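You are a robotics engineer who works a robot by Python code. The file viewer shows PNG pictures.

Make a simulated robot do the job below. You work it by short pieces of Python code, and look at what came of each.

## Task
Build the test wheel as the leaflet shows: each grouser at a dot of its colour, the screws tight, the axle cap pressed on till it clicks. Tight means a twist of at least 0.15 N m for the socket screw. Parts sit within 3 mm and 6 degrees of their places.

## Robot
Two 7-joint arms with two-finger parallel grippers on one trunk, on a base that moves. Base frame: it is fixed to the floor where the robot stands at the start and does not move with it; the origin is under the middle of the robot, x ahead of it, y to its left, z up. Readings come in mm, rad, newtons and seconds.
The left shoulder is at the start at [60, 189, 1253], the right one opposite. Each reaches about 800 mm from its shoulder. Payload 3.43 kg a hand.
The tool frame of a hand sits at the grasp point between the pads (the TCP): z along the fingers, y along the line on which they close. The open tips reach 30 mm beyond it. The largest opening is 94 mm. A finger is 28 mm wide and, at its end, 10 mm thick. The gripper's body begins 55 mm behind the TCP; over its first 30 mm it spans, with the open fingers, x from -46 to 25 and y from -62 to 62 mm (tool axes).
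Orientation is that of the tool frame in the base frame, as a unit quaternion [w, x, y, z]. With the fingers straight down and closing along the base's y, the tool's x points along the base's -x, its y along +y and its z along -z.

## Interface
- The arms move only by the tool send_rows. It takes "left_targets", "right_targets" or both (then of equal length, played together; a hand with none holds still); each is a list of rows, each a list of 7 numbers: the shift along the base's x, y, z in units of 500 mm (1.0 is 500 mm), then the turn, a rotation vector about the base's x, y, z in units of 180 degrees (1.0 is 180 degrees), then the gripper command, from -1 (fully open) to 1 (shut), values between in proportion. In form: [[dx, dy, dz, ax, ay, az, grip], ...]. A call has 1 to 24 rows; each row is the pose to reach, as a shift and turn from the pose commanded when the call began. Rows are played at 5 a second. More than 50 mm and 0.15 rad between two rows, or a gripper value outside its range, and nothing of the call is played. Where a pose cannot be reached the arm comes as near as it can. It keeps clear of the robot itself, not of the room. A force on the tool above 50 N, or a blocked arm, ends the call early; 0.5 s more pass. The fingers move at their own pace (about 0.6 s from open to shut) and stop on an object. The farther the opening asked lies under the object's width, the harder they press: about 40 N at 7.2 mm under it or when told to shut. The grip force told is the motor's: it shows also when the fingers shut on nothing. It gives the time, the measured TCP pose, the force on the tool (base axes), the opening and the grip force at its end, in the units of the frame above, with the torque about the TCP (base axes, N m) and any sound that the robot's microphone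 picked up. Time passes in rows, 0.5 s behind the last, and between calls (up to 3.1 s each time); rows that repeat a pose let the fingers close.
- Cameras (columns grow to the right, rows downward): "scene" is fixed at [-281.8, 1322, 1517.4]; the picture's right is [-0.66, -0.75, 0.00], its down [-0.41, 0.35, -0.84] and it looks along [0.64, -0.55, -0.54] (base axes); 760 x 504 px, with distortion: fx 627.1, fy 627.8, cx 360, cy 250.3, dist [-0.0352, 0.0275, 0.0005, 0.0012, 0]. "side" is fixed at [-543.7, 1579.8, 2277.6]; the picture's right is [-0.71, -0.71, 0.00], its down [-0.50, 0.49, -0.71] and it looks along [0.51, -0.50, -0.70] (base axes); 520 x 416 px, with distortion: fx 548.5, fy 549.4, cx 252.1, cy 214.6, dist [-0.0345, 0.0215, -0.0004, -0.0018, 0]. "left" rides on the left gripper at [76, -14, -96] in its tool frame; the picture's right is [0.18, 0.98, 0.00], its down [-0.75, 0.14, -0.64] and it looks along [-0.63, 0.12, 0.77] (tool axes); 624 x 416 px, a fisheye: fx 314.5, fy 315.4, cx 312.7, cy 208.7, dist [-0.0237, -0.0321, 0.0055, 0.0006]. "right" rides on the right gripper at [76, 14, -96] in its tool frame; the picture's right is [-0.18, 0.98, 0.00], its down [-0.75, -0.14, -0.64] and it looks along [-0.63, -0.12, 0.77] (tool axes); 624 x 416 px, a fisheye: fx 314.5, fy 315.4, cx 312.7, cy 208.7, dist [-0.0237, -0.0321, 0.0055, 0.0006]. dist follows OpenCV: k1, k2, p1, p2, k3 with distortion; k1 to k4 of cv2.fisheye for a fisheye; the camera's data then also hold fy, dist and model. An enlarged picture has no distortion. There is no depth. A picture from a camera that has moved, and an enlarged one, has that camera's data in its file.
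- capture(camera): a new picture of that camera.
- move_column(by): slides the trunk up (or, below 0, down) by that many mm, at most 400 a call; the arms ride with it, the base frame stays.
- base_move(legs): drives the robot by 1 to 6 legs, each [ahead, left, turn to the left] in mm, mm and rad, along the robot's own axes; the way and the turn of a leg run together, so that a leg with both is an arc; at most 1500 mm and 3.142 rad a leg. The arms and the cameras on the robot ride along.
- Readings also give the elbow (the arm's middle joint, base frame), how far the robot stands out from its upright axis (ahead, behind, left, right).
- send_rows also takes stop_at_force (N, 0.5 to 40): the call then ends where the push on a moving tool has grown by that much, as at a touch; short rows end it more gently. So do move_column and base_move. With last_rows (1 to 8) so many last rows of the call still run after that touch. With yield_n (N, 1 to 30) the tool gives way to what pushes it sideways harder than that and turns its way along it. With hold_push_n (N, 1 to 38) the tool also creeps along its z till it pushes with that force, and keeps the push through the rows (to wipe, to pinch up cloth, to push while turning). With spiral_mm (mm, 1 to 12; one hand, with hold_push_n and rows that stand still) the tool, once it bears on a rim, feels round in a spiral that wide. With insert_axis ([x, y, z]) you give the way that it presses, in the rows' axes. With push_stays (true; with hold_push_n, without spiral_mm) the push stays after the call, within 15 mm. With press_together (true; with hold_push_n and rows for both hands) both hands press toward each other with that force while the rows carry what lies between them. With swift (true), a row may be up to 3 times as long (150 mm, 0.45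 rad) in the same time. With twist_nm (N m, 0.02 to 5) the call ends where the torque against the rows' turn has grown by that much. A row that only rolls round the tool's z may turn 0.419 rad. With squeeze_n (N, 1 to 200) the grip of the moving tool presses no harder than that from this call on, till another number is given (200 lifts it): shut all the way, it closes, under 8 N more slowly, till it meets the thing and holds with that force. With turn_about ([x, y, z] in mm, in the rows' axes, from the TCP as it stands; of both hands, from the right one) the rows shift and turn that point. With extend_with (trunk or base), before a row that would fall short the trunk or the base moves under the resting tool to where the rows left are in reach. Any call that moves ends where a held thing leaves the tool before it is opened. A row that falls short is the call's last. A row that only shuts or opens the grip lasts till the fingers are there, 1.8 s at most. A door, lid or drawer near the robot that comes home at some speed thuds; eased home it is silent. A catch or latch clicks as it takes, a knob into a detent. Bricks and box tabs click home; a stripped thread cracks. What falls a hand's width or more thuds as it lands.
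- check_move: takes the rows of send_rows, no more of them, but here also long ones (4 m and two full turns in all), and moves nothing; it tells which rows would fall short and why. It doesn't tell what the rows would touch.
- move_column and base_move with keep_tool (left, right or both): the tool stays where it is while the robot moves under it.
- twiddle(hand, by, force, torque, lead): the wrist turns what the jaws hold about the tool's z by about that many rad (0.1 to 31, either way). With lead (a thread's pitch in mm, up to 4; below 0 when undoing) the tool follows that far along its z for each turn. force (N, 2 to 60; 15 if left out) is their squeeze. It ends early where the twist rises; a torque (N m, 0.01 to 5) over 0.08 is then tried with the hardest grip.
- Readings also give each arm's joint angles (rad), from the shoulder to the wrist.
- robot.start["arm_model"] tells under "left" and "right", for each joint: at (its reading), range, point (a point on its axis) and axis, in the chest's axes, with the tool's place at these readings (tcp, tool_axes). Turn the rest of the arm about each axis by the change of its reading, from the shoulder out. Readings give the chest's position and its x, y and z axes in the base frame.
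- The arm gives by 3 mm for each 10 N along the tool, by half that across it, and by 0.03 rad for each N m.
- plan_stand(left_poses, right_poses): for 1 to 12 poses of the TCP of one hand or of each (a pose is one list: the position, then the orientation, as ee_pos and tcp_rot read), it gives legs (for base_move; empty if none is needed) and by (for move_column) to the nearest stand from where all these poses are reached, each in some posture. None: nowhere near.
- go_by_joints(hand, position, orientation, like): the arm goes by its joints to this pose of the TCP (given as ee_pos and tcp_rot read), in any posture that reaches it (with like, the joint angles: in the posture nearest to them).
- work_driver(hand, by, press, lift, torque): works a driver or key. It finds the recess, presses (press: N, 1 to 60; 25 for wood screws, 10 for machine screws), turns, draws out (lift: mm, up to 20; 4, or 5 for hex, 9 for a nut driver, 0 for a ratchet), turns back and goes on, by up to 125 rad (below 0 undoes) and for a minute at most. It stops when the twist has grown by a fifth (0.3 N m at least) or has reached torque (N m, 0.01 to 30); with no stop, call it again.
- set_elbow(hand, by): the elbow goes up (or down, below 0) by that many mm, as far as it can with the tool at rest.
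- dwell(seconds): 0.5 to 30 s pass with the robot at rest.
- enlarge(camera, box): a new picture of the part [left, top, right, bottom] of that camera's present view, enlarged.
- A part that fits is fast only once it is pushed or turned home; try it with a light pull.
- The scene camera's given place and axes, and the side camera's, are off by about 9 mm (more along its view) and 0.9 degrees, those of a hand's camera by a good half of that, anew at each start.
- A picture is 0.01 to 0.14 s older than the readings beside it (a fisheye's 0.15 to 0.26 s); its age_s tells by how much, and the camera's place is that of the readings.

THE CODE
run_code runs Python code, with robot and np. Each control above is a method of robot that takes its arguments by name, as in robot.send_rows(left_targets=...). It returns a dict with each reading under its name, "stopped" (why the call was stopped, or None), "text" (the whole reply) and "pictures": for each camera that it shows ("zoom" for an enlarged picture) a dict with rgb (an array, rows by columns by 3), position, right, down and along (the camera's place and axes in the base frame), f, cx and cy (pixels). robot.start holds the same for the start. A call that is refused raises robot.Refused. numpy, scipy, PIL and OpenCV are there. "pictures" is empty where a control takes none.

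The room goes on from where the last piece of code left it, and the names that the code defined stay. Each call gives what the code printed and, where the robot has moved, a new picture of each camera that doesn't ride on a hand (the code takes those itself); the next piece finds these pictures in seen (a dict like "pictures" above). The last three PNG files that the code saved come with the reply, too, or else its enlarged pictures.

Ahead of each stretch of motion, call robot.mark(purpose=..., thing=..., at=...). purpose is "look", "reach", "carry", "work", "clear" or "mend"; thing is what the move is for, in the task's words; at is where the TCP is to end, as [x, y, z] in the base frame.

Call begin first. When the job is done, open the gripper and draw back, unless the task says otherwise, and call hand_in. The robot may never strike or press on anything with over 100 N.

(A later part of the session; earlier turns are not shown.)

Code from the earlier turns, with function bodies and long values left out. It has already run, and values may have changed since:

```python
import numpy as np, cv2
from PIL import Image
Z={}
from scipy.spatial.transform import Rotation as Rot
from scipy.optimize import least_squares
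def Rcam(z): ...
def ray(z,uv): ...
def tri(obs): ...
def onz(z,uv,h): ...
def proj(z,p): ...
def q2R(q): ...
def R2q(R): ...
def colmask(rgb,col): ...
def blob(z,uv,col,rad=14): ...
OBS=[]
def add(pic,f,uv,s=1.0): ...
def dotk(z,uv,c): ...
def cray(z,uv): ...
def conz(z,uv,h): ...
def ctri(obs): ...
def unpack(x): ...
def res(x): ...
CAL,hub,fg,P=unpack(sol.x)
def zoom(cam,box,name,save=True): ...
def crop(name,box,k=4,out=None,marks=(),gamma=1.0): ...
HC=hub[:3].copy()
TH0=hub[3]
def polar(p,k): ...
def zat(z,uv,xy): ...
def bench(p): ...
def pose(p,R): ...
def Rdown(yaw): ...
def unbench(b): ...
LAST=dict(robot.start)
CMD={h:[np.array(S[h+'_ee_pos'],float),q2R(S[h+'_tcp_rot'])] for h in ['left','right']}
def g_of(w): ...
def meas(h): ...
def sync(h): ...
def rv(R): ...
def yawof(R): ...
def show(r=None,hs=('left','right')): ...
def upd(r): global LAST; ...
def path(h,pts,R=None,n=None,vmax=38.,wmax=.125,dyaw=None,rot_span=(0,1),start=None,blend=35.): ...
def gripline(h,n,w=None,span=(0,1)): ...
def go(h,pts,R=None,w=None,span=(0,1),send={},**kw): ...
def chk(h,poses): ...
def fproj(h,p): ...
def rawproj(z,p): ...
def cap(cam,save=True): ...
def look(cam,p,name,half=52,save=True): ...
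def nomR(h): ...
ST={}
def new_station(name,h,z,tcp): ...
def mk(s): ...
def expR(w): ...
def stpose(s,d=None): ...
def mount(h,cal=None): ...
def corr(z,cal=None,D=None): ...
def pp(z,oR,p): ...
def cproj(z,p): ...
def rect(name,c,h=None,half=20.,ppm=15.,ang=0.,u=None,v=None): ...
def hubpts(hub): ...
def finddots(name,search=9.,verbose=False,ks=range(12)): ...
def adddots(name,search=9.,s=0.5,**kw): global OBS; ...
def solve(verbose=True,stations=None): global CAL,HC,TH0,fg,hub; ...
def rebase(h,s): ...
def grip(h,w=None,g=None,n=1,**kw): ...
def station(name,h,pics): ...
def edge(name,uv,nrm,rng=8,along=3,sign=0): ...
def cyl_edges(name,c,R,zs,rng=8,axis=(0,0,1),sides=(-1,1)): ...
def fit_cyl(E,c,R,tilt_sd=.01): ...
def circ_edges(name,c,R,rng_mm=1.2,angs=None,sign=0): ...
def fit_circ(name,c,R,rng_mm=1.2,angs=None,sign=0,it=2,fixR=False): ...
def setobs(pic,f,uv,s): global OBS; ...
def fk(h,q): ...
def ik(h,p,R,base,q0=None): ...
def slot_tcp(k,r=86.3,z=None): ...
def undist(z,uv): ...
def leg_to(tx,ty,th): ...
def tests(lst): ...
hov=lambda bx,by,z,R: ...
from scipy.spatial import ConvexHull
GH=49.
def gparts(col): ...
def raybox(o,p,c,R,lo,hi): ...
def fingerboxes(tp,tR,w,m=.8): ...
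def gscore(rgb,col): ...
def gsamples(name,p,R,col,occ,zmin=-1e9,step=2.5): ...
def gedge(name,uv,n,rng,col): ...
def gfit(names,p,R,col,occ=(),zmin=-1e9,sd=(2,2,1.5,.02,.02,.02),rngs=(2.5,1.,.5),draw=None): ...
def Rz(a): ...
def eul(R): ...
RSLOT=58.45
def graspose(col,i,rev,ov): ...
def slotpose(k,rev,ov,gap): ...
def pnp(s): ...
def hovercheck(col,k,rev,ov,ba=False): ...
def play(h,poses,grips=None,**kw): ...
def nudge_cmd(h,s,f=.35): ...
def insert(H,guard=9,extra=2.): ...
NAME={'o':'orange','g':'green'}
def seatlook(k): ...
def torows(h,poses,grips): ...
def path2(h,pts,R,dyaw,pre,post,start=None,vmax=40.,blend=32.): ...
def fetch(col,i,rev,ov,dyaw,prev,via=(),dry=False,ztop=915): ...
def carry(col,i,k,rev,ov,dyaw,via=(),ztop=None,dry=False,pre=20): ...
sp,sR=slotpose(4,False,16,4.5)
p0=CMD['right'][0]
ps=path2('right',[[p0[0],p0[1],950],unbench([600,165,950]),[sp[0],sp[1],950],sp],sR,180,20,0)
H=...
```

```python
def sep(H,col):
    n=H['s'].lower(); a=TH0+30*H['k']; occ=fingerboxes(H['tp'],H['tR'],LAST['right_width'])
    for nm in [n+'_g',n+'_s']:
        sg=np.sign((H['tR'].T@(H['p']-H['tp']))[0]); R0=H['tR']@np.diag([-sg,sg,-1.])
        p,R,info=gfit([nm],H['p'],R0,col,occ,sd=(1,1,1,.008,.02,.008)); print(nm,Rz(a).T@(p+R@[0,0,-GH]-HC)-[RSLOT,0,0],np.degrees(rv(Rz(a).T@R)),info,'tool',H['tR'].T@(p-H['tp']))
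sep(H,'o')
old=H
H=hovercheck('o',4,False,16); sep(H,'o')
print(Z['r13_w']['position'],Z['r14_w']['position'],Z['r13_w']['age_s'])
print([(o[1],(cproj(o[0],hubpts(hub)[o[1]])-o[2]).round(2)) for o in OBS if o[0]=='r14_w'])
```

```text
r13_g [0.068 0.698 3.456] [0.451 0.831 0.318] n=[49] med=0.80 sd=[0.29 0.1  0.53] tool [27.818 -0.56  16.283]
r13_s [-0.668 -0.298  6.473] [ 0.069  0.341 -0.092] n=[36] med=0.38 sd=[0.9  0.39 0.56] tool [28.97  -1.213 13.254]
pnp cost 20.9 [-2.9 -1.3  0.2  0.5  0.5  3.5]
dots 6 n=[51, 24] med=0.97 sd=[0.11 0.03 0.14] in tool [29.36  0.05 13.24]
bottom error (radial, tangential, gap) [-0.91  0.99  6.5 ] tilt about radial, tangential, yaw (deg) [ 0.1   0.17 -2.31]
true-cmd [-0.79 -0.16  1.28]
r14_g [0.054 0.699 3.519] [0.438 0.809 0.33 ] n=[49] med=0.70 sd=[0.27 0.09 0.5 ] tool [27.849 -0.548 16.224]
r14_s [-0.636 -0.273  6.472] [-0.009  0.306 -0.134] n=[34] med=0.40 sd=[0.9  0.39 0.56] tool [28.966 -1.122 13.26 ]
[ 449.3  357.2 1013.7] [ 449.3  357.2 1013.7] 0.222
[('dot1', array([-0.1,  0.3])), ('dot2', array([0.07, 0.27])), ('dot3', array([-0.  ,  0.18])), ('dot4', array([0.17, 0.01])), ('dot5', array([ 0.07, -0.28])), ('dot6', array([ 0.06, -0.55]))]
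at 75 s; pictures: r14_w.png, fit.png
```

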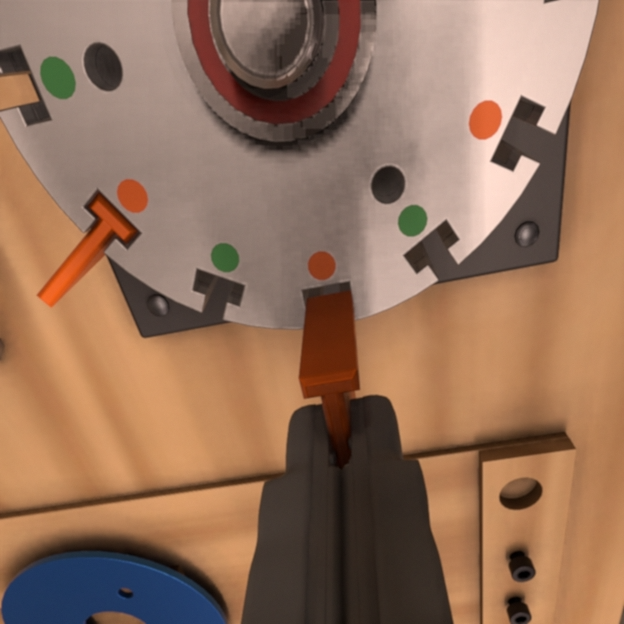

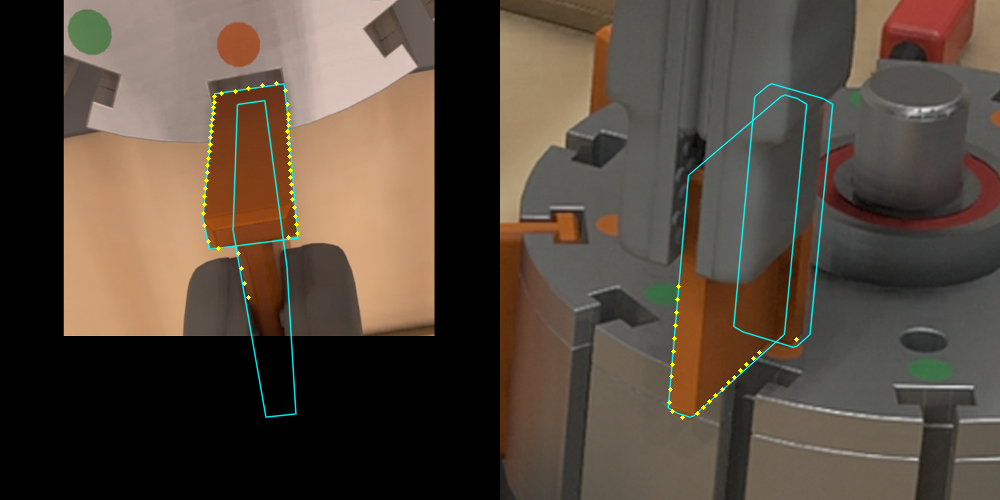

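```python
for nm in ['r14_s','r12_s','r11_s','s9_hub','s_hub']:
    d=finddots(nm,3); print(nm,Z[nm]['position'],[(k,(cproj(nm,hubpts(hub)['dot%d'%k])-uv).round(1).tolist()) for k,uv in d.items()])
a=TH0+120; sg=1; R0=H['tR']@np.diag([-1,1,-1.]); p=H['tp']+H['tR']@np.array([29.3,-.15,13.2])
uv=cproj('r14_s',p+[0,0,-30]); u,v=int(uv[0]),int(uv[1])
fm=[cproj('r14_s',H['tp']+H['tR']@np.array([x,y,30])) for x in(-14,14) for y in(-2.7,2.7,-12,12)]
crop('r14_s',(u-110,v-80,u+60,v+110),5,gamma=.6,marks=[cproj('r14_s',p+R0@q) for part in gparts('o') for q in part if -48<q[2]<-40]+fm)
uv=cproj('r14_g',p+[0,0,-25]); u,v=int(uv[0]),int(uv[1])
crop('r14_g',(u-130,v-170,u+130,v+200),3,gamma=.7,marks=[cproj('r14_g',p+R0@q) for q in gparts('o')[0] if -48<q[2]<-1]+[cproj('r14_g',HC+Rz(a)@np.array([x,y,0])) for x in(57.5,64.35) for y in(-7.1,7.1)])
```

```text
r14_s [-281.8 1322.  1517.4] [(5, [0.7, 0.2]), (6, [0.5, -0.0]), (7, [0.4, -0.1]), (8, [0.0, -0.1]), (9, [-0.2, 0.0]), (10, [-0.4, 0.1])]
r12_s [-281.8 1322.  1517.4] [(0, [-0.2, -0.1]), (1, [0.0, 0.0]), (2, [-0.2, -0.2]), (3, [0.1, -0.2]), (4, [0.2, -0.2]), (5, [0.2, -0.2]), (6, [0.2, -0.2]), (7, [0.1, -0.2]), (8, [-0.0, -0.2]), (9, [-0.1, -0.1]), (10, [-0.2, -0.1])]
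r11_s [-281.8 1322.  1517.4] [(0, [-0.3, -0.5]), (1, [-0.1, -0.4]), (2, [-0.1, -0.4]), (3, [-0.1, -0.5]), (4, [-0.1, -0.4]), (5, [-0.1, -0.4]), (6, [-0.1, -0.4]), (7, [-0.1, -0.3]), (8, [-0.1, -0.3]), (9, [-0.2, -0.3]), (10, [-0.1, -0.2])]
s9_hub [-281.8 1322.  1517.4] [(0, [-0.1, -0.2]), (1, [-0.1, -0.2]), (2, [-0.1, -0.2]), (3, [-0.1, -0.2]), (4, [-0.1, -0.2]), (5, [-0.2, -0.2]), (6, [-0.1, -0.2]), (7, [-0.1, -0.2]), (8, [-0.2, -0.1]), (9, [-0.1, -0.1]), (10, [-0.1, -0.1])]
s_hub [-281.8 1322.  1517.4] [(0, [0.1, 0.1]), (1, [0.1, 0.1]), (2, [0.0, 0.1]), (3, [0.1, 0.2]), (4, [0.0, 0.2]), (5, [0.0, 0.2]), (6, [0.0, 0.3]), (7, [0.1, 0.3]), (8, [0.1, 0.3]), (9, [0.1, 0.2]), (10, [0.0, 0.2]), (11, [0.1, 0.1])]
at 75 s; pictures: r14_s_c.png, r14_g_c.png
```

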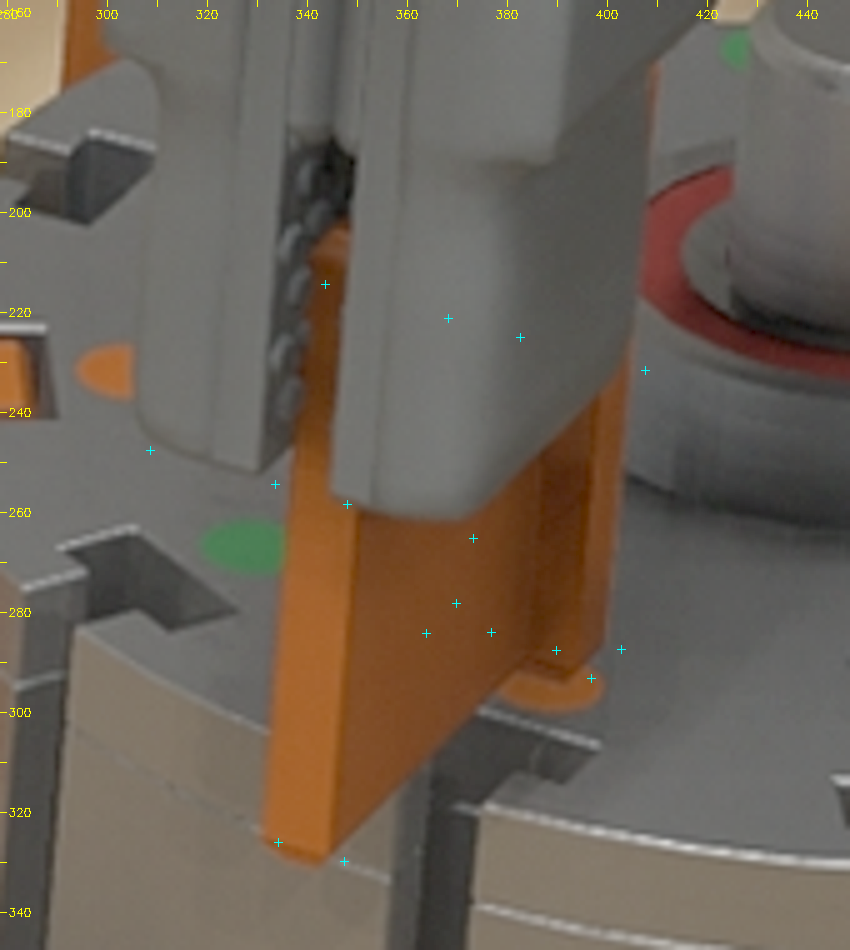

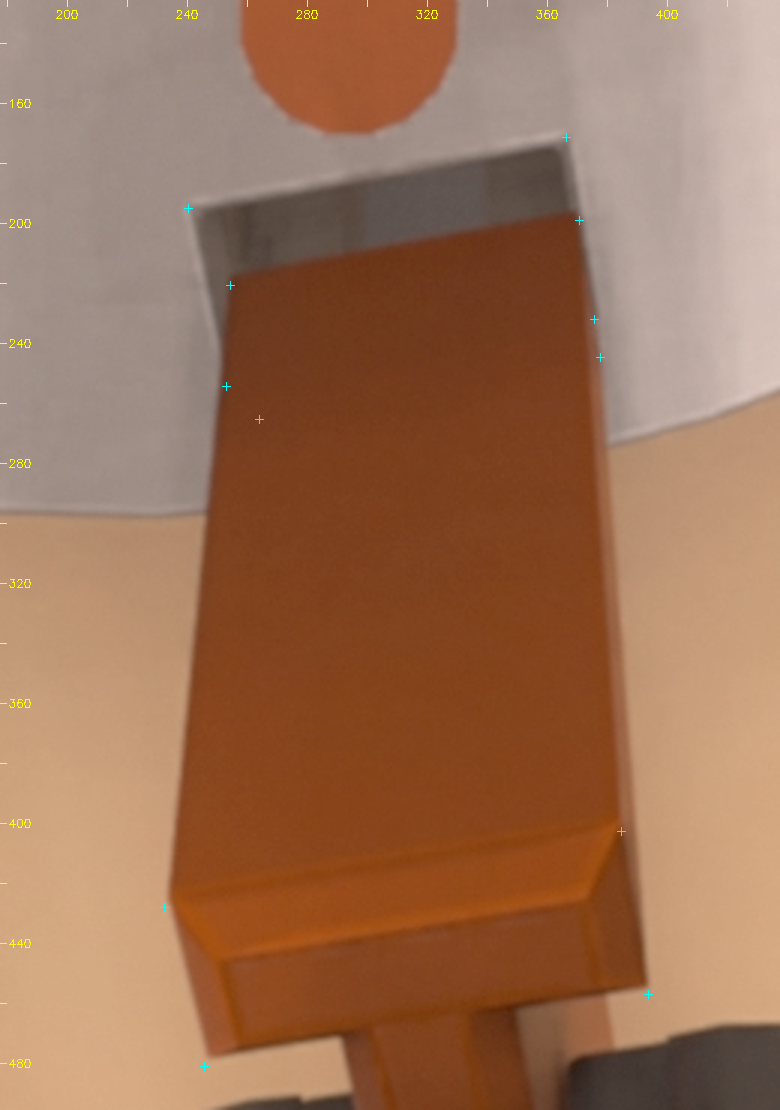

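```python
upd(robot.dwell(seconds=0.5)); show(hs=['right'])
H=hovercheck('o',4,False,16); sep(H,'o')
```

```text
t 75.1 stopped: None
right pos [441.2 435.3 917.6] cmd [439.22  434.139 916.501] yaw 106.51 roterr(deg) [-0.047  0.321 -0.141] F [0.3, -0.6, -0.2] T [-0.02, 0.0, -0.01] w 3.7 gf 40.6
pnp cost 10.8 [-1.3 -1.7  0.2  0.3 -0.2  2.8]
dots 6 n=[50, 39] med=0.87 sd=[0.07 0.03 0.09] in tool [29.14 -0.11 13.74]
bottom error (radial, tangential, gap) [-1.51 -0.41  5.99] tilt about radial, tangential, yaw (deg) [ 0.12  0.27 -0.6 ]
true-cmd [ 0.64 -0.49  1.26]
r15_g [-0.661 -0.597  3.389] [0.452 0.85  0.311] n=[49] med=0.63 sd=[0.27 0.09 0.5 ] tool [27.797 -0.584 16.342]
r15_s [-1.43  -0.686  6.075] [ 0.096  0.254 -0.108] n=[40] med=0.34 sd=[0.81 0.35 0.5 ] tool [29.073 -0.356 13.65 ]
at 75 s; pictures: scene, side, r15_w.png, fit.png
```

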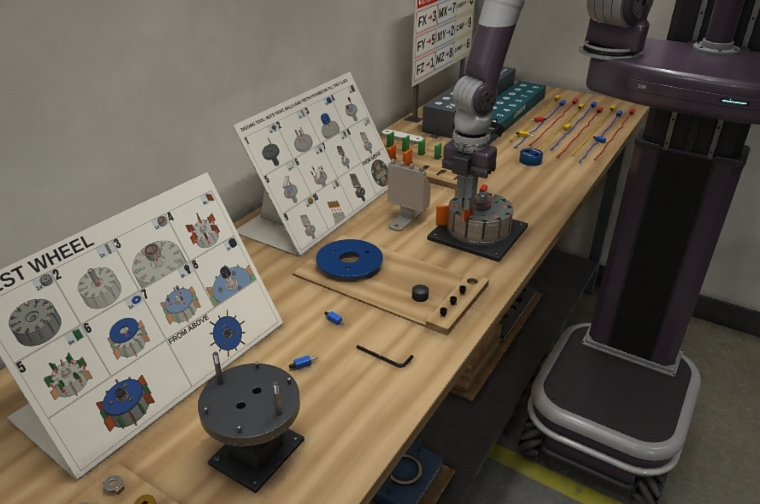

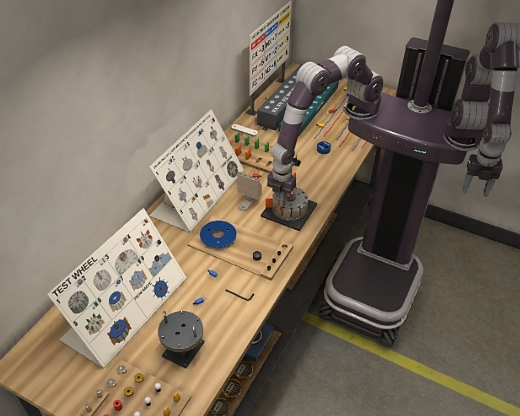

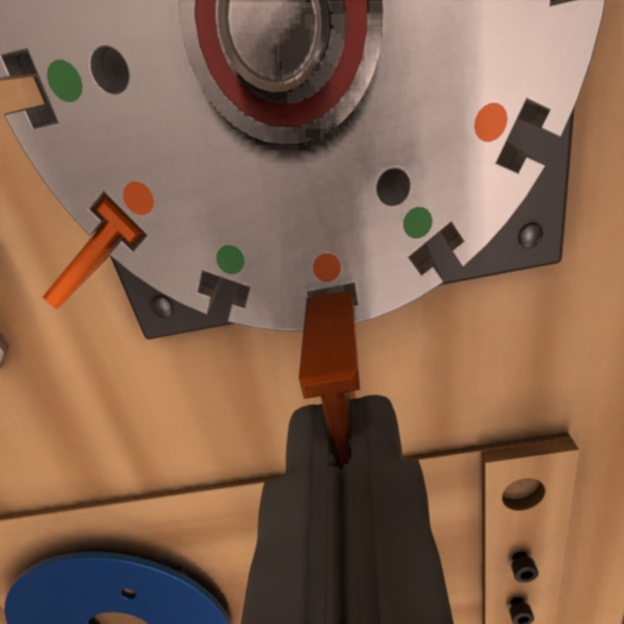

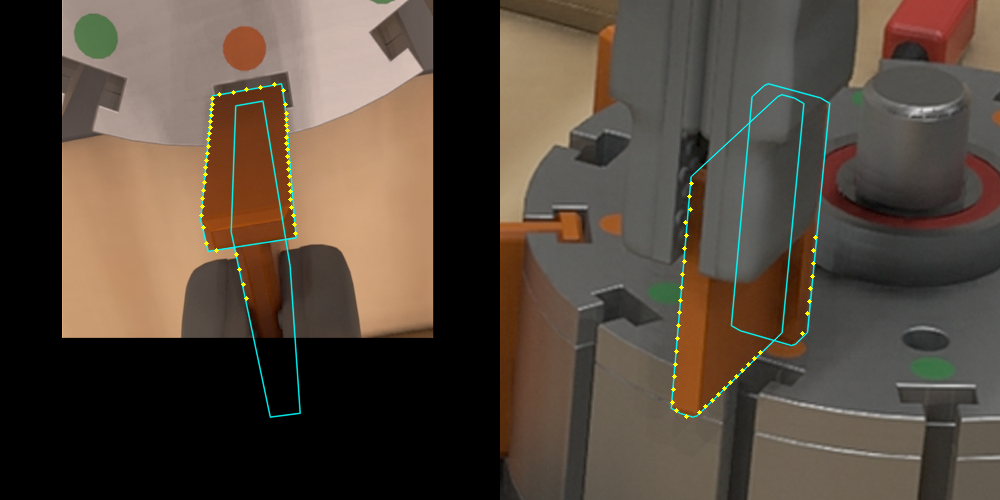

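```python
def gfit(names,p,R,col,occ=(),zmin=-1e9,sd=(2,2,1.5,.02,.02,.02),rngs=(2.5,1.,.6),draw=None):
    p0,R0=np.array(p,float),R; x=np.zeros(6+len(names)); sd=np.array(list(sd)+[.15]*len(names))
    po=lambda x:(p0+R0@x[:3],R0@Rot.from_rotvec(x[3:6]).as_matrix())
    for rg in rngs:
        M=[]
        for j,nme in enumerate(names):
            m=[]
            for q,uv,n,ppm in gsamples(nme,*po(x),col,occ,zmin):
                e=gedge(nme,uv,n,max(rg*ppm,1.5),col)
                if e is not None: m.append((q,e,n,max(.1*ppm,.5),ppm))
            if m: M.append((nme,corr(Z[nme]),*[np.array(a) for a in zip(*m)],j))
        def f(x):
            a,b=po(x); return np.concatenate([(((pp(Z[nme],oR,a+Q@b.T)-E)*N).sum(1)+x[6+j]*pm)/sg for nme,oR,Q,E,N,sg,pm,j in M]+[x/sd*2])
        s=least_squares(f,x,loss='soft_l1',x_scale=sd); x=s.x
    a,b=po(x); C=np.linalg.inv(s.jac.T@s.jac)
    info='n=%s med=%.2f sd=%s bias=%s'%([len(m[2]) for m in M],np.median(np.abs(s.fun)),np.sqrt(np.diag(C))[:3].round(2),x[6:].round(2))
    if draw:
        ims=[]
        for nme,oR,Q,E,N,sg,pm,j in M:
            uv=np.concatenate([cproj(nme,a+v@b.T) for v in gparts(col)]); c=(uv.min(0)+uv.max(0))/2; hw=(uv.max(0)-uv.min(0)).max()*.5*1.5
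            k=250/hw; A=np.array([[k,0,250-k*c[0]],[0,k,250-k*c[1]]]); im=cv2.warpAffine(Z[nme]['rgb'],A,(500,500),flags=cv2.INTER_CUBIC)
            im=(255*(im/255.)**.75).astype(np.uint8)
            for v in gparts(col):
                u=cproj(nme,a+v@b.T)*k+A[:,2]; cv2.polylines(im,[(u[ConvexHull(u).vertices]*16).astype(np.int32)],True,(0,255,255),1,cv2.LINE_AA,4)
            for e in E*k+A[:,2]: cv2.circle(im,(int(round(e[0])),int(round(e[1]))),2,(255,255,0),-1)
            ims.append(im)
        Image.fromarray(np.hstack(ims)).save(draw)
    return a,b,info
for s in ['R13','R14']:
    del ST[s]; OBS=[o for o in OBS if Z[o[0]].get('st')!=s]
_hc=hovercheck
H=_hc('o',4,False,16); sep(H,'o')
def hovercheck(*a,**k):
    upd(robot.dwell(seconds=0.5)); return _hc(*a,**k)
r=insert(H); seatlook(4)
```

```text
pnp cost 10.8 [-1.3 -1.6  0.2  0.3 -0.2  2.8]
dots 6 n=[50, 37] med=0.44 sd=[0.12 0.04 0.15] bias=[-0.13 -0.12] in tool [29.07 -0.22 13.79]
bottom error (radial, tangential, gap) [-1.64 -0.44  5.94] tilt about radial, tangential, yaw (deg) [ 0.23  0.5  -0.65]
true-cmd [ 0.64 -0.49  1.25]
r16_g [-1.655 -0.406  5.866] [0.378 0.565 0.07 ] n=[50] med=0.21 sd=[0.24 0.06 0.45] bias=[-0.14] tool [29.033 -0.316 13.857]
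r16_s [-1.247 -0.66   6.056] [ 0.203  0.06  -0.026] n=[40] med=0.32 sd=[0.42 0.2  0.27] bias=[-0.01] tool [29.056 -0.42  13.663]
t 78.5 stopped: None
right pos [438.4 434.7 862.1] cmd [438.236 434.854 859.708] yaw 107.09 roterr(deg) [-0.082 -0.159 -0.092] F [0.5, 1.5, 5.4] T [-0.13, 0.01, 0.01] w 3.7 gf 39.7
  >> right joints allow a turn about the tool's z of: [3.316, -2.443]
went down 55.7 of 55.4
at 78 s; pictures: scene, side, fit.png, a.png, b.png
```

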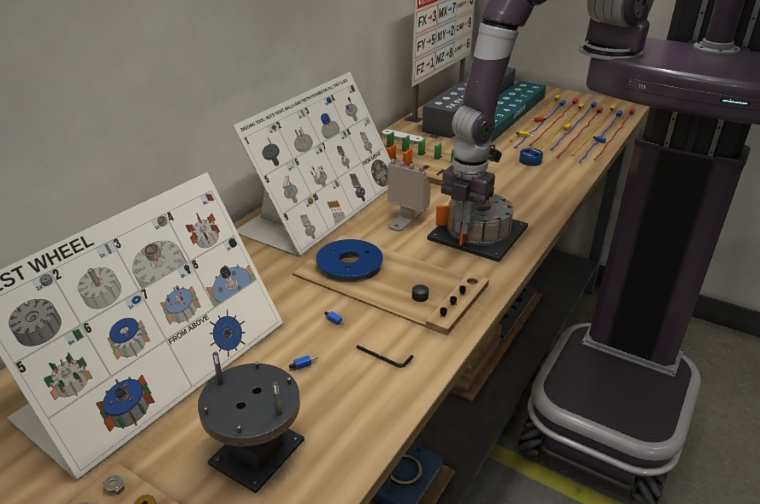

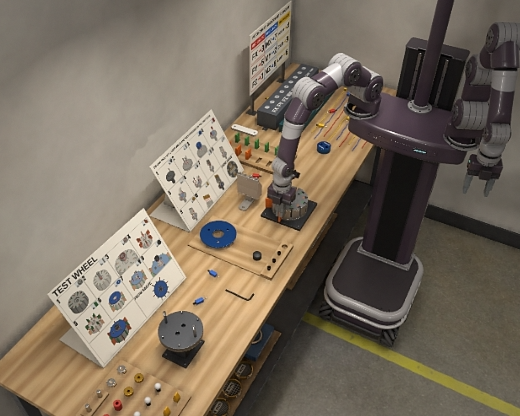

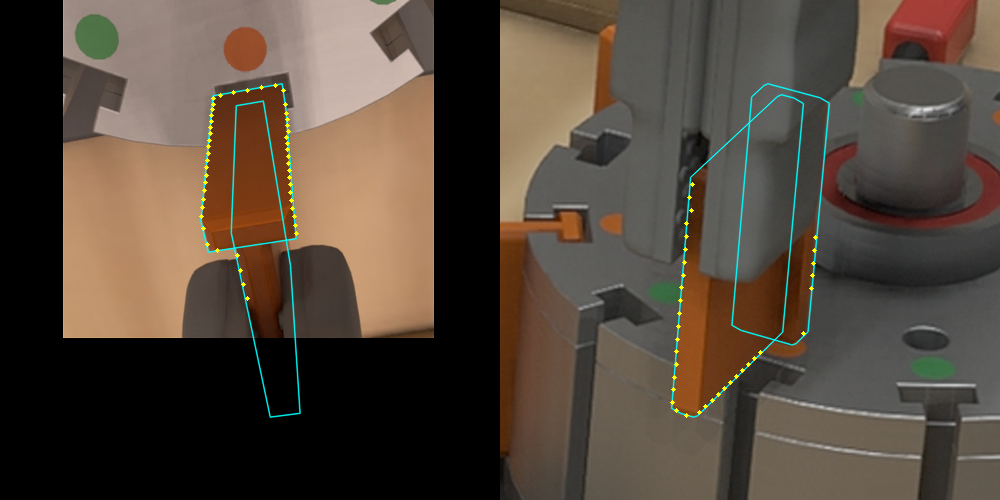

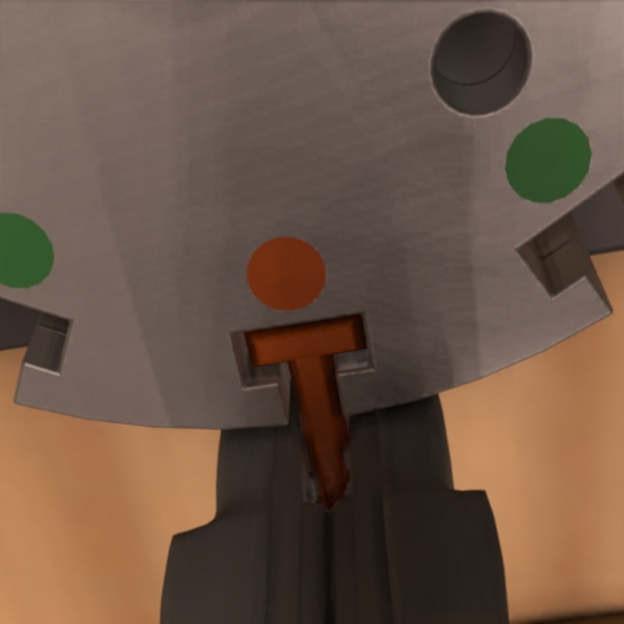

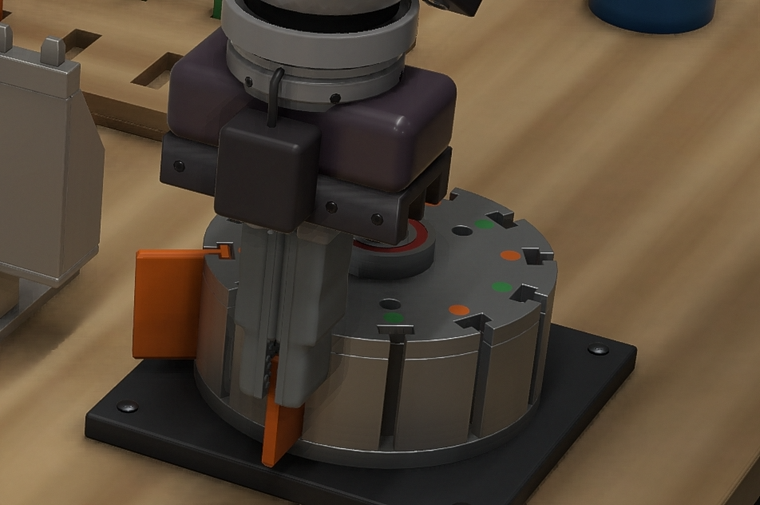

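```python
if fetch('o',3,True,16,0,'orange grouser 3',via=[(600,165,928)],ztop=928):
    H=carry('o',3,6,True,16,-120,ztop=954); sep(H,'o')
```

```text
fetch rows 17 every row is in reach
t 83.4 stopped: None
right pos [813.2 226.3 848.8] cmd [811.482 227.221 848.   ] yaw 106.67 roterr(deg) [-0.276  0.205  0.023] F [-0.1, -0.2, 0.1] T [0.03, 0.05, -0.02] w 19.7 gf 0.1
  >> right joints allow a turn about the tool's z of: [4.363, -1.396]
carry rows 17 every row is in reach
grip 4.1 40.0 [0.8, 1.0, 0.6]
t 88.3 stopped: None
right pos [380.8 371.4 917.9] cmd [379.537 370.908 916.501] yaw -13.44 roterr(deg) [-0.14  -0.214 -0.093] F [-0.8, -0.8, 0.7] T [0.0, -0.01, 0.01] w 4.0 gf 40.1
  >> right joints allow a turn about the tool's z of: [1.047, -6.283]
joints [0.23, 0.559, 0.812, 1.637, -0.033, 0.134, 1.89]
pnp cost 7.0 [-1.5  0.2 -0.7  0.8  0.4  1.8]
dots 4 n=[16, 45] med=0.24 sd=[0.17 0.14 0.13] bias=[0.07 0.01] in tool [-30.23  -0.06  15.75]
bottom error (radial, tangential, gap) [-1.82 -0.45  3.67] tilt about radial, tangential, yaw (deg) [0.13 0.49 0.09]
true-cmd [-0.23  0.69  0.81]
r17_g [-1.56  -0.419  3.701] [0.047 0.189 0.02 ] n=[16] med=0.09 sd=[0.31 0.18 0.46] bias=[0.04] tool [-30.227  -0.15   15.717]
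r17_s [-1.758 -0.5    3.77 ] [-0.009  0.424 -0.046] n=[45] med=0.21 sd=[0.33 0.3  0.26] bias=[0.04] tool [-30.223  -0.118  15.649]
at 89 s; pictures: scene, side, r17_w.png, fit.png
```

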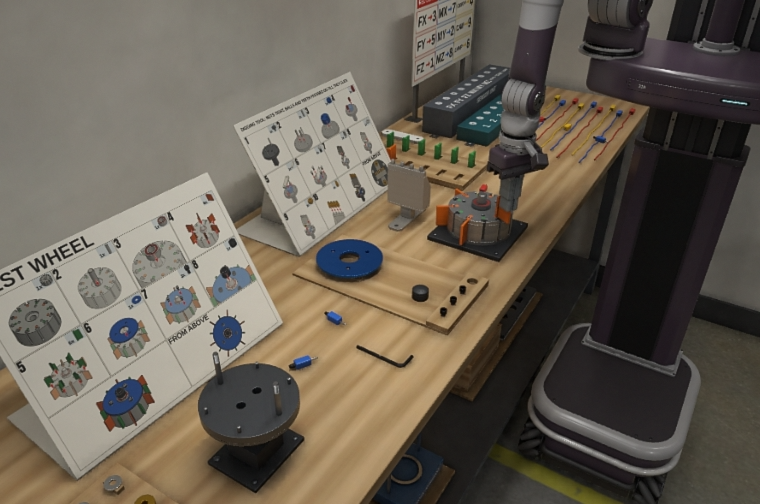

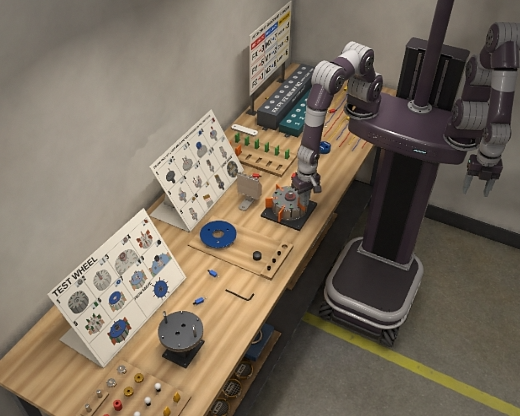

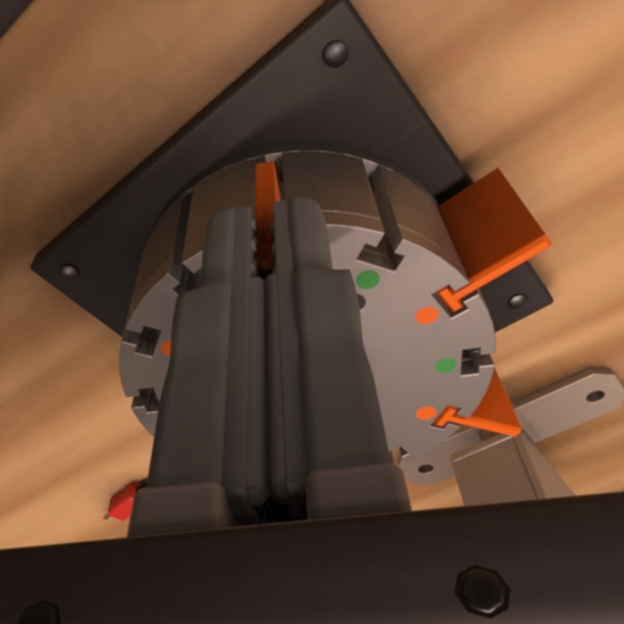

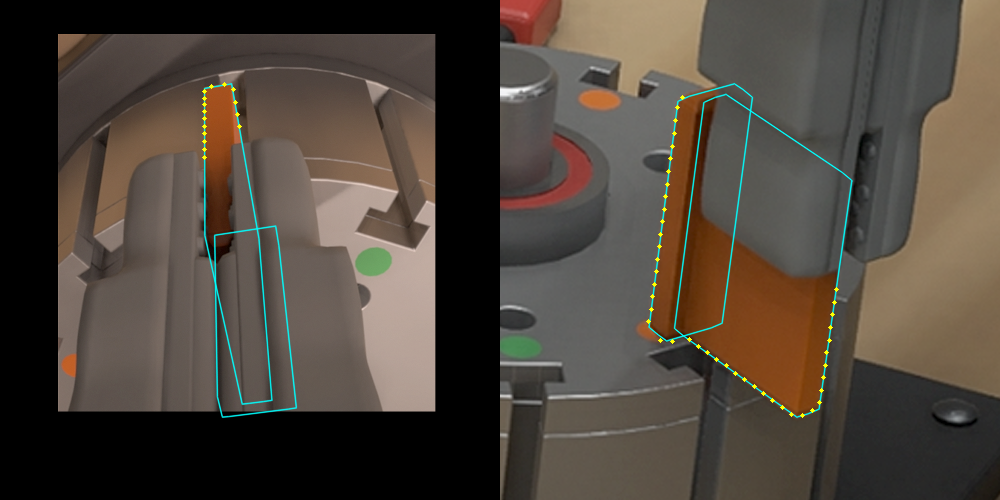

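```python
r=insert(H); seatlook(6)
GOFF=27.7
print('logger',bench(ctri([('s_rack',(511,66)),('d_rack',(368,17))])[0]),'unit bottom',bench(conz(Z['s_rack'],(476,138),783)),bench(conz(Z['s_rack'],(304,101),783)))
zs=seen['scene']; zs['cam']='scene'; zd=seen['side']; zd['cam']='side'
for n,a,b in [('unit top',(424,105),(258,109)),('unit top2',(451,111),(272,114))]:
    p,e=ctri([(zs,undist(zs,a)),(zd,undist(zd,b))]); print(n,bench(p),e)
```

```text
t 92.2 stopped: None
right pos [379.7 371.2 863.7] cmd [377.998 370.961 861.824] yaw -13.33 roterr(deg) [-0.029 -0.189  0.092] F [-0.7, -0.3, 3.7] T [-0.06, -0.05, 0.0] w 4.0 gf 40.2
  >> right joints allow a turn about the tool's z of: [4.014, -4.712]
went down 53.6 of 53.2
logger [ 831.968 -278.619  811.504] unit bottom [ 833.968 -248.803  783.   ] [ 930.049 -246.186  783.   ]
unit top [ 937.681 -265.816  860.249] [0.735 0.735]
unit top2 [ 855.626 -264.735  858.676] [6.558 6.558]
at 92 s; pictures: scene, side, a.png, b.png
```

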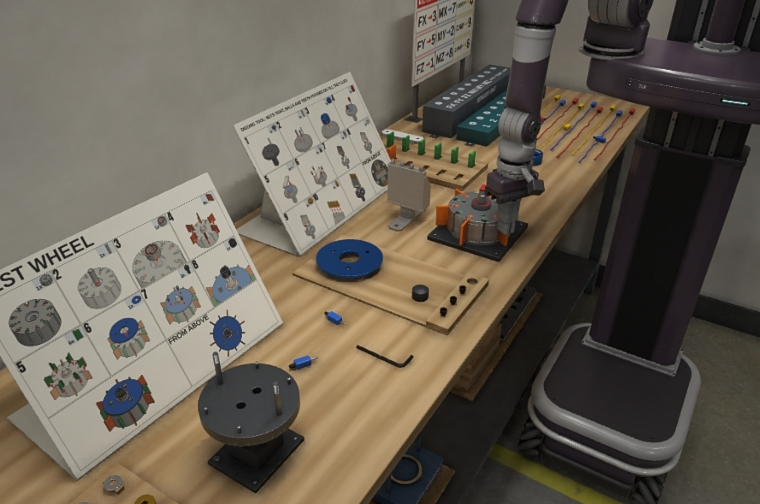

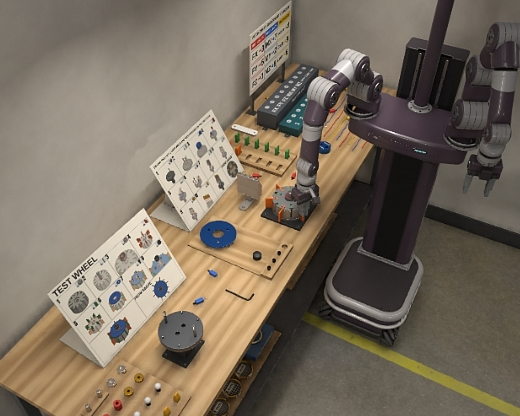

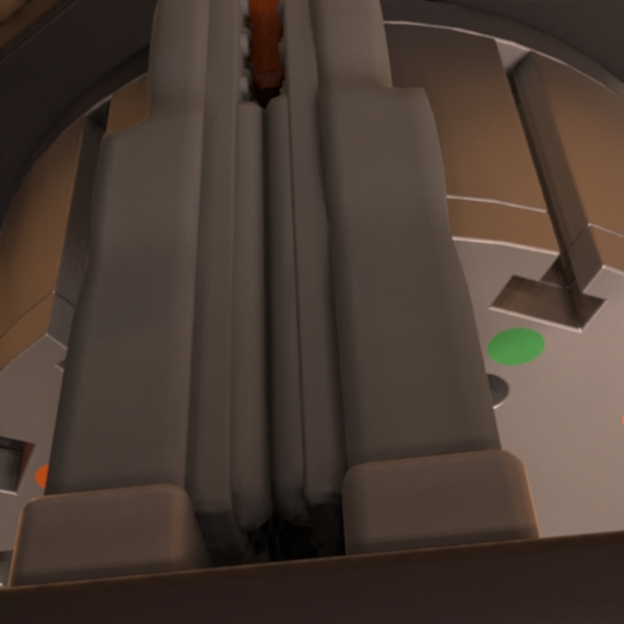

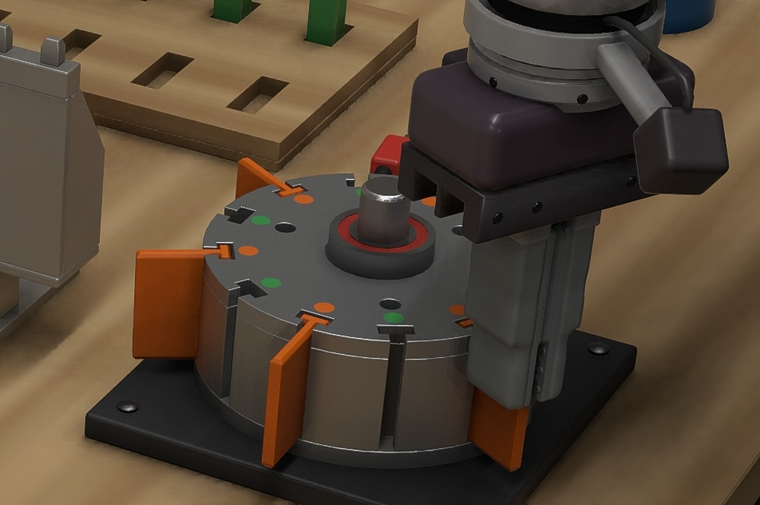

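```python
if fetch('o',4,True,16,120,'orange grouser 4',via=[(790,5,922)],ztop=928):
    H=carry('o',4,8,True,16,-60,via=[(560,105)]); sep(H,'o')
```

```text
fetch rows 19 every row is in reach
t 97.9 stopped: None
right pos [861.  241.2 847.8] cmd [858.885 242.306 848.   ] yaw 106.51 roterr(deg) [-0.    -0.    -0.138] F [-0.7, -0.1, -0.1] T [-0.01, 0.0, -0.04] w 20.1 gf 0.1
  >> right joints allow a turn about the tool's z of: [4.363, -1.396]
carry rows 16 every row is in reach
grip 3.9 40.0 [0.2, -0.8, 0.9]
t 102.7 stopped: None
right pos [406.7 287.2 917.4] cmd [405.004 288.187 916.501] yaw 46.77 roterr(deg) [0.316 0.136 0.12 ] F [-0.2, -0.9, -0.1] T [0.01, 0.01, 0.01] w 3.8 gf 39.8
  >> right joints allow a turn about the tool's z of: [5.061, -6.283]
joints [0.328, 0.206, 1.232, 1.693, 0.499, 0.005, 0.211]
pnp cost 7.7 [-1.3 -1.  -0.2 -2.3  0.2  0.4]
dots 4 n=[14, 32] med=0.50 sd=[0.13 0.2  0.1 ] bias=[0.06 0.07] in tool [-30.26  -0.36  13.88]
bottom error (radial, tangential, gap) [-1.75  1.56  5.34] tilt about radial, tangential, yaw (deg) [-0.33  0.4   0.01]
true-cmd [ 0.37 -1.96  0.71]
r18_g [-1.468  1.475  5.394] [-0.229  0.016  0.129] n=[14] med=0.11 sd=[0.31 0.19 0.46] bias=[0.05] tool [-30.318  -0.19   13.831]
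r18_s [-1.844  1.149  5.558] [-0.895  0.468  0.069] n=[32] med=0.40 sd=[0.18 0.46 0.26] bias=[0.07] tool [-30.306  -0.433  13.672]
at 103 s; pictures: scene, side, r18_w.png, fit.png
```

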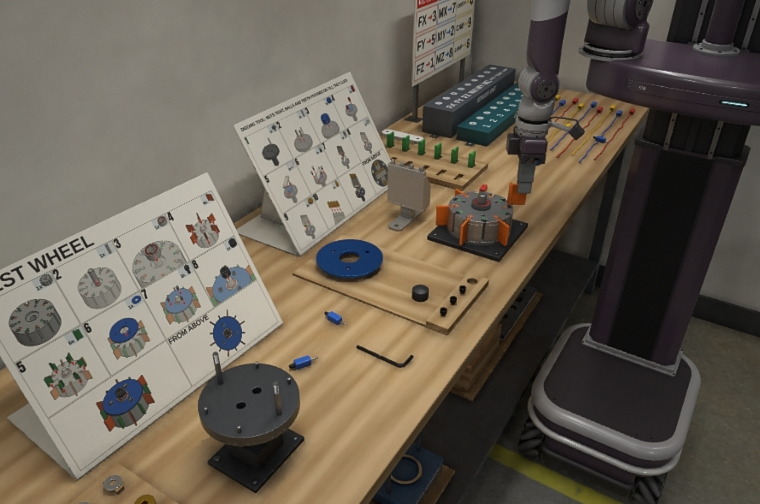

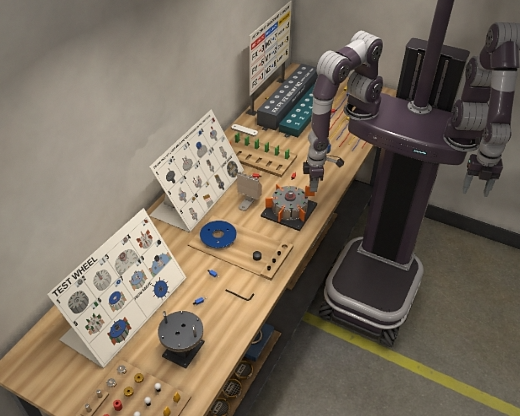

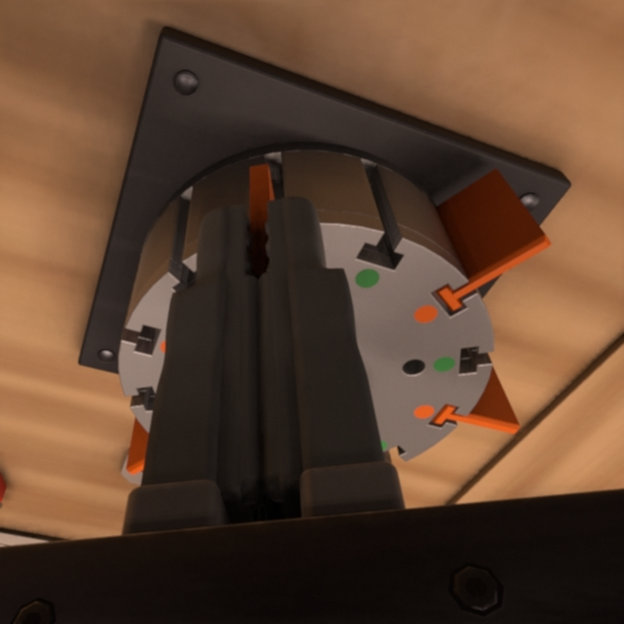

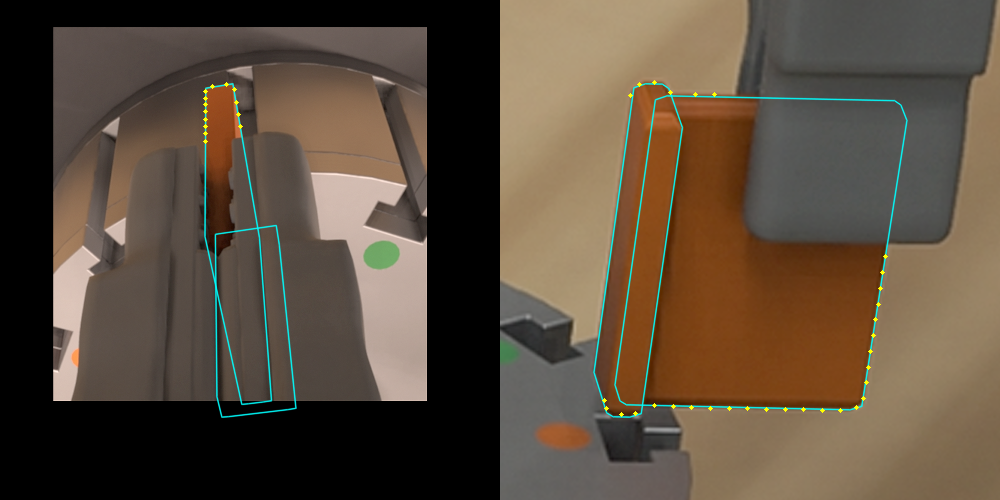

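```python
r=insert(H); print(LAST['right_joint angles']); seatlook(8)
```

```text
t 107.1 stopped: stopped in row 15 (right hand): the force on the tool changed by as much as was asked; the commanded pose now lies on the row's line, as far along as the tool got
right pos [403.7 288.  862.6] cmd [402.832 287.762 862.6  ] yaw 46.41 roterr(deg) [ 0.097 -0.068 -0.28 ] F [0.4, -2.2, 2.6] T [-0.03, -0.07, -0.01] w 3.8 gf 40.3
  >> right joints allow a turn about the tool's z of: [5.061, -6.283]
  >> stopped in row 15 (right hand): the force on the tool changed by as much as was asked; the commanded pose now lies on the row's line, as far along as the tool got
went down 54.6 of 54.8
[0.316, 0.33, 1.426, 1.391, 0.508, 0.0, 0.223]
at 107 s; pictures: scene, side, a.png, b.png
```

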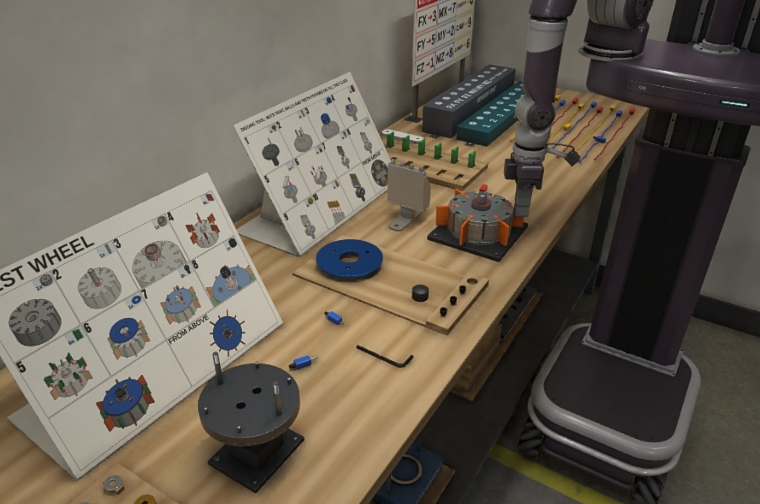

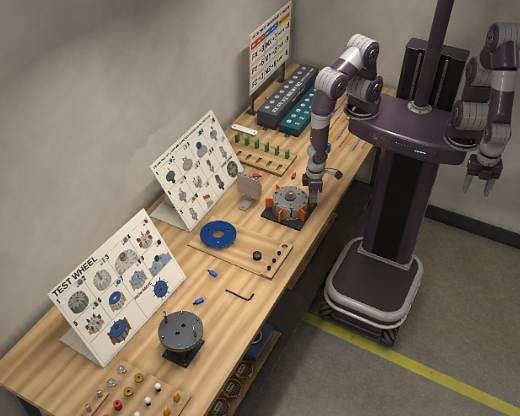

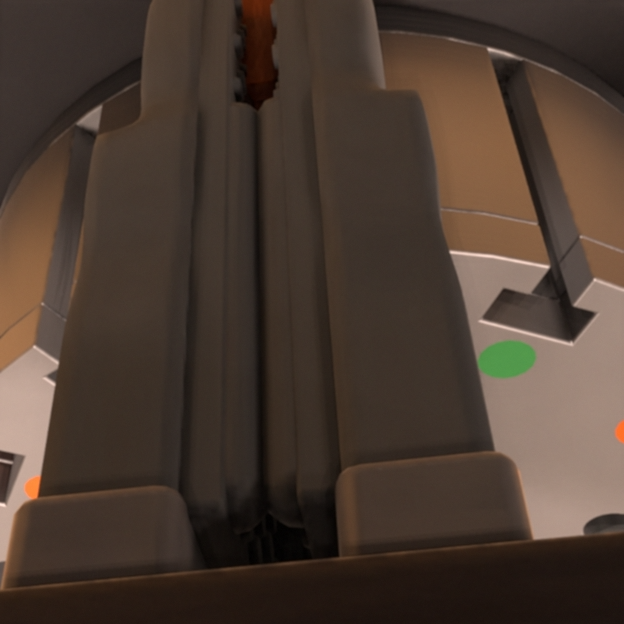

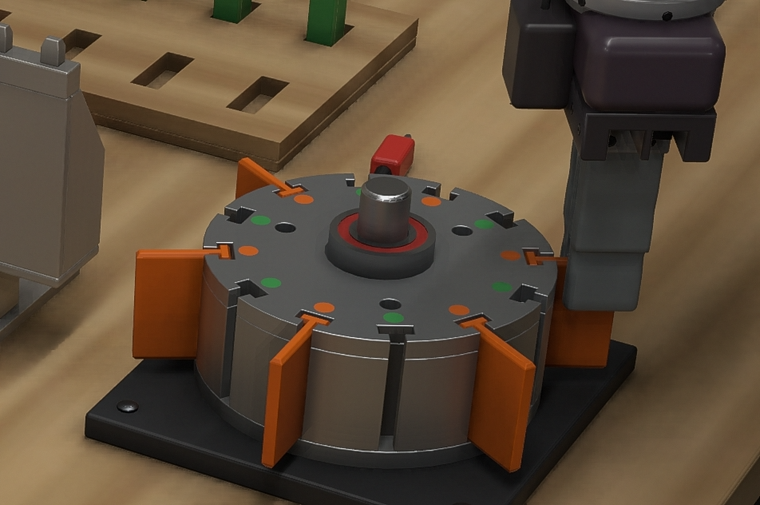

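```python
GOFF=27.0
if fetch('o',5,True,16,60,'orange grouser 5',via=[(800,0,912)],ztop=915):
    print(LAST['right_joint angles'],LAST['chest position'])
    H=carry('o',5,10,True,16,0,ztop=925)
    if H: sep(H,'o')
```

```text
fetch rows 18 every row is in reach
t 112.4 stopped: None
right pos [908.6 257.2 846.9] cmd [906.864 257.315 848.   ] yaw 106.26 roterr(deg) [-0.115  0.229 -0.39 ] F [0.2, 0.5, -0.4] T [0.01, 0.01, 0.0] w 19.9 gf 0.1
  >> right joints allow a turn about the tool's z of: [4.363, -1.396]
[1.477, 1.669, 0.002, 0.538, 0.0, 0.935, -1.477] [233.8, -56.7, 1251.6]
carry rows 15 every row is in reach
grip 3.8 39.7 [0.0, -0.2, 0.8]
t 116.6 stopped: None
right pos [488.7 269.6 917.6] cmd [488.627 268.97  916.501] yaw 106.26 roterr(deg) [-0.115  0.229 -0.393] F [-0.6, -0.4, -0.5] T [0.01, 0.01, 0.03] w 3.8 gf 39.8
  >> right joints allow a turn about the tool's z of: [6.283, -5.061]
joints [0.689, 0.497, 0.834, 1.951, -0.021, -0.14, -0.668]
pnp cost 5.9 [-0.1  0.2  1.2  0.7  0.4  1.3]
dots 4 n=[14, 35] med=0.21 sd=[0.24 0.11 0.11] bias=[0.01 0.03] in tool [-27.58  -0.4   12.35]
bottom error (radial, tangential, gap) [-0.76 -0.98  5.77] tilt about radial, tangential, yaw (deg) [-0.31 -0.13 -0.61]
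true-cmd [-1.25 -0.06 -0.38]
r19_g [-0.786 -1.148  5.74 ] [-0.272 -0.055 -0.337] n=[14] med=0.09 sd=[0.31 0.19 0.46] bias=[0.01] tool [-27.535  -0.198  12.381]
r19_s [-0.766 -0.956  5.773] [-0.303 -0.137 -0.351] n=[35] med=0.18 sd=[0.43 0.18 0.26] bias=[0.] tool [-27.585  -0.417  12.348]
at 117 s; pictures: scene, side, r19_w.png, fit.png
```

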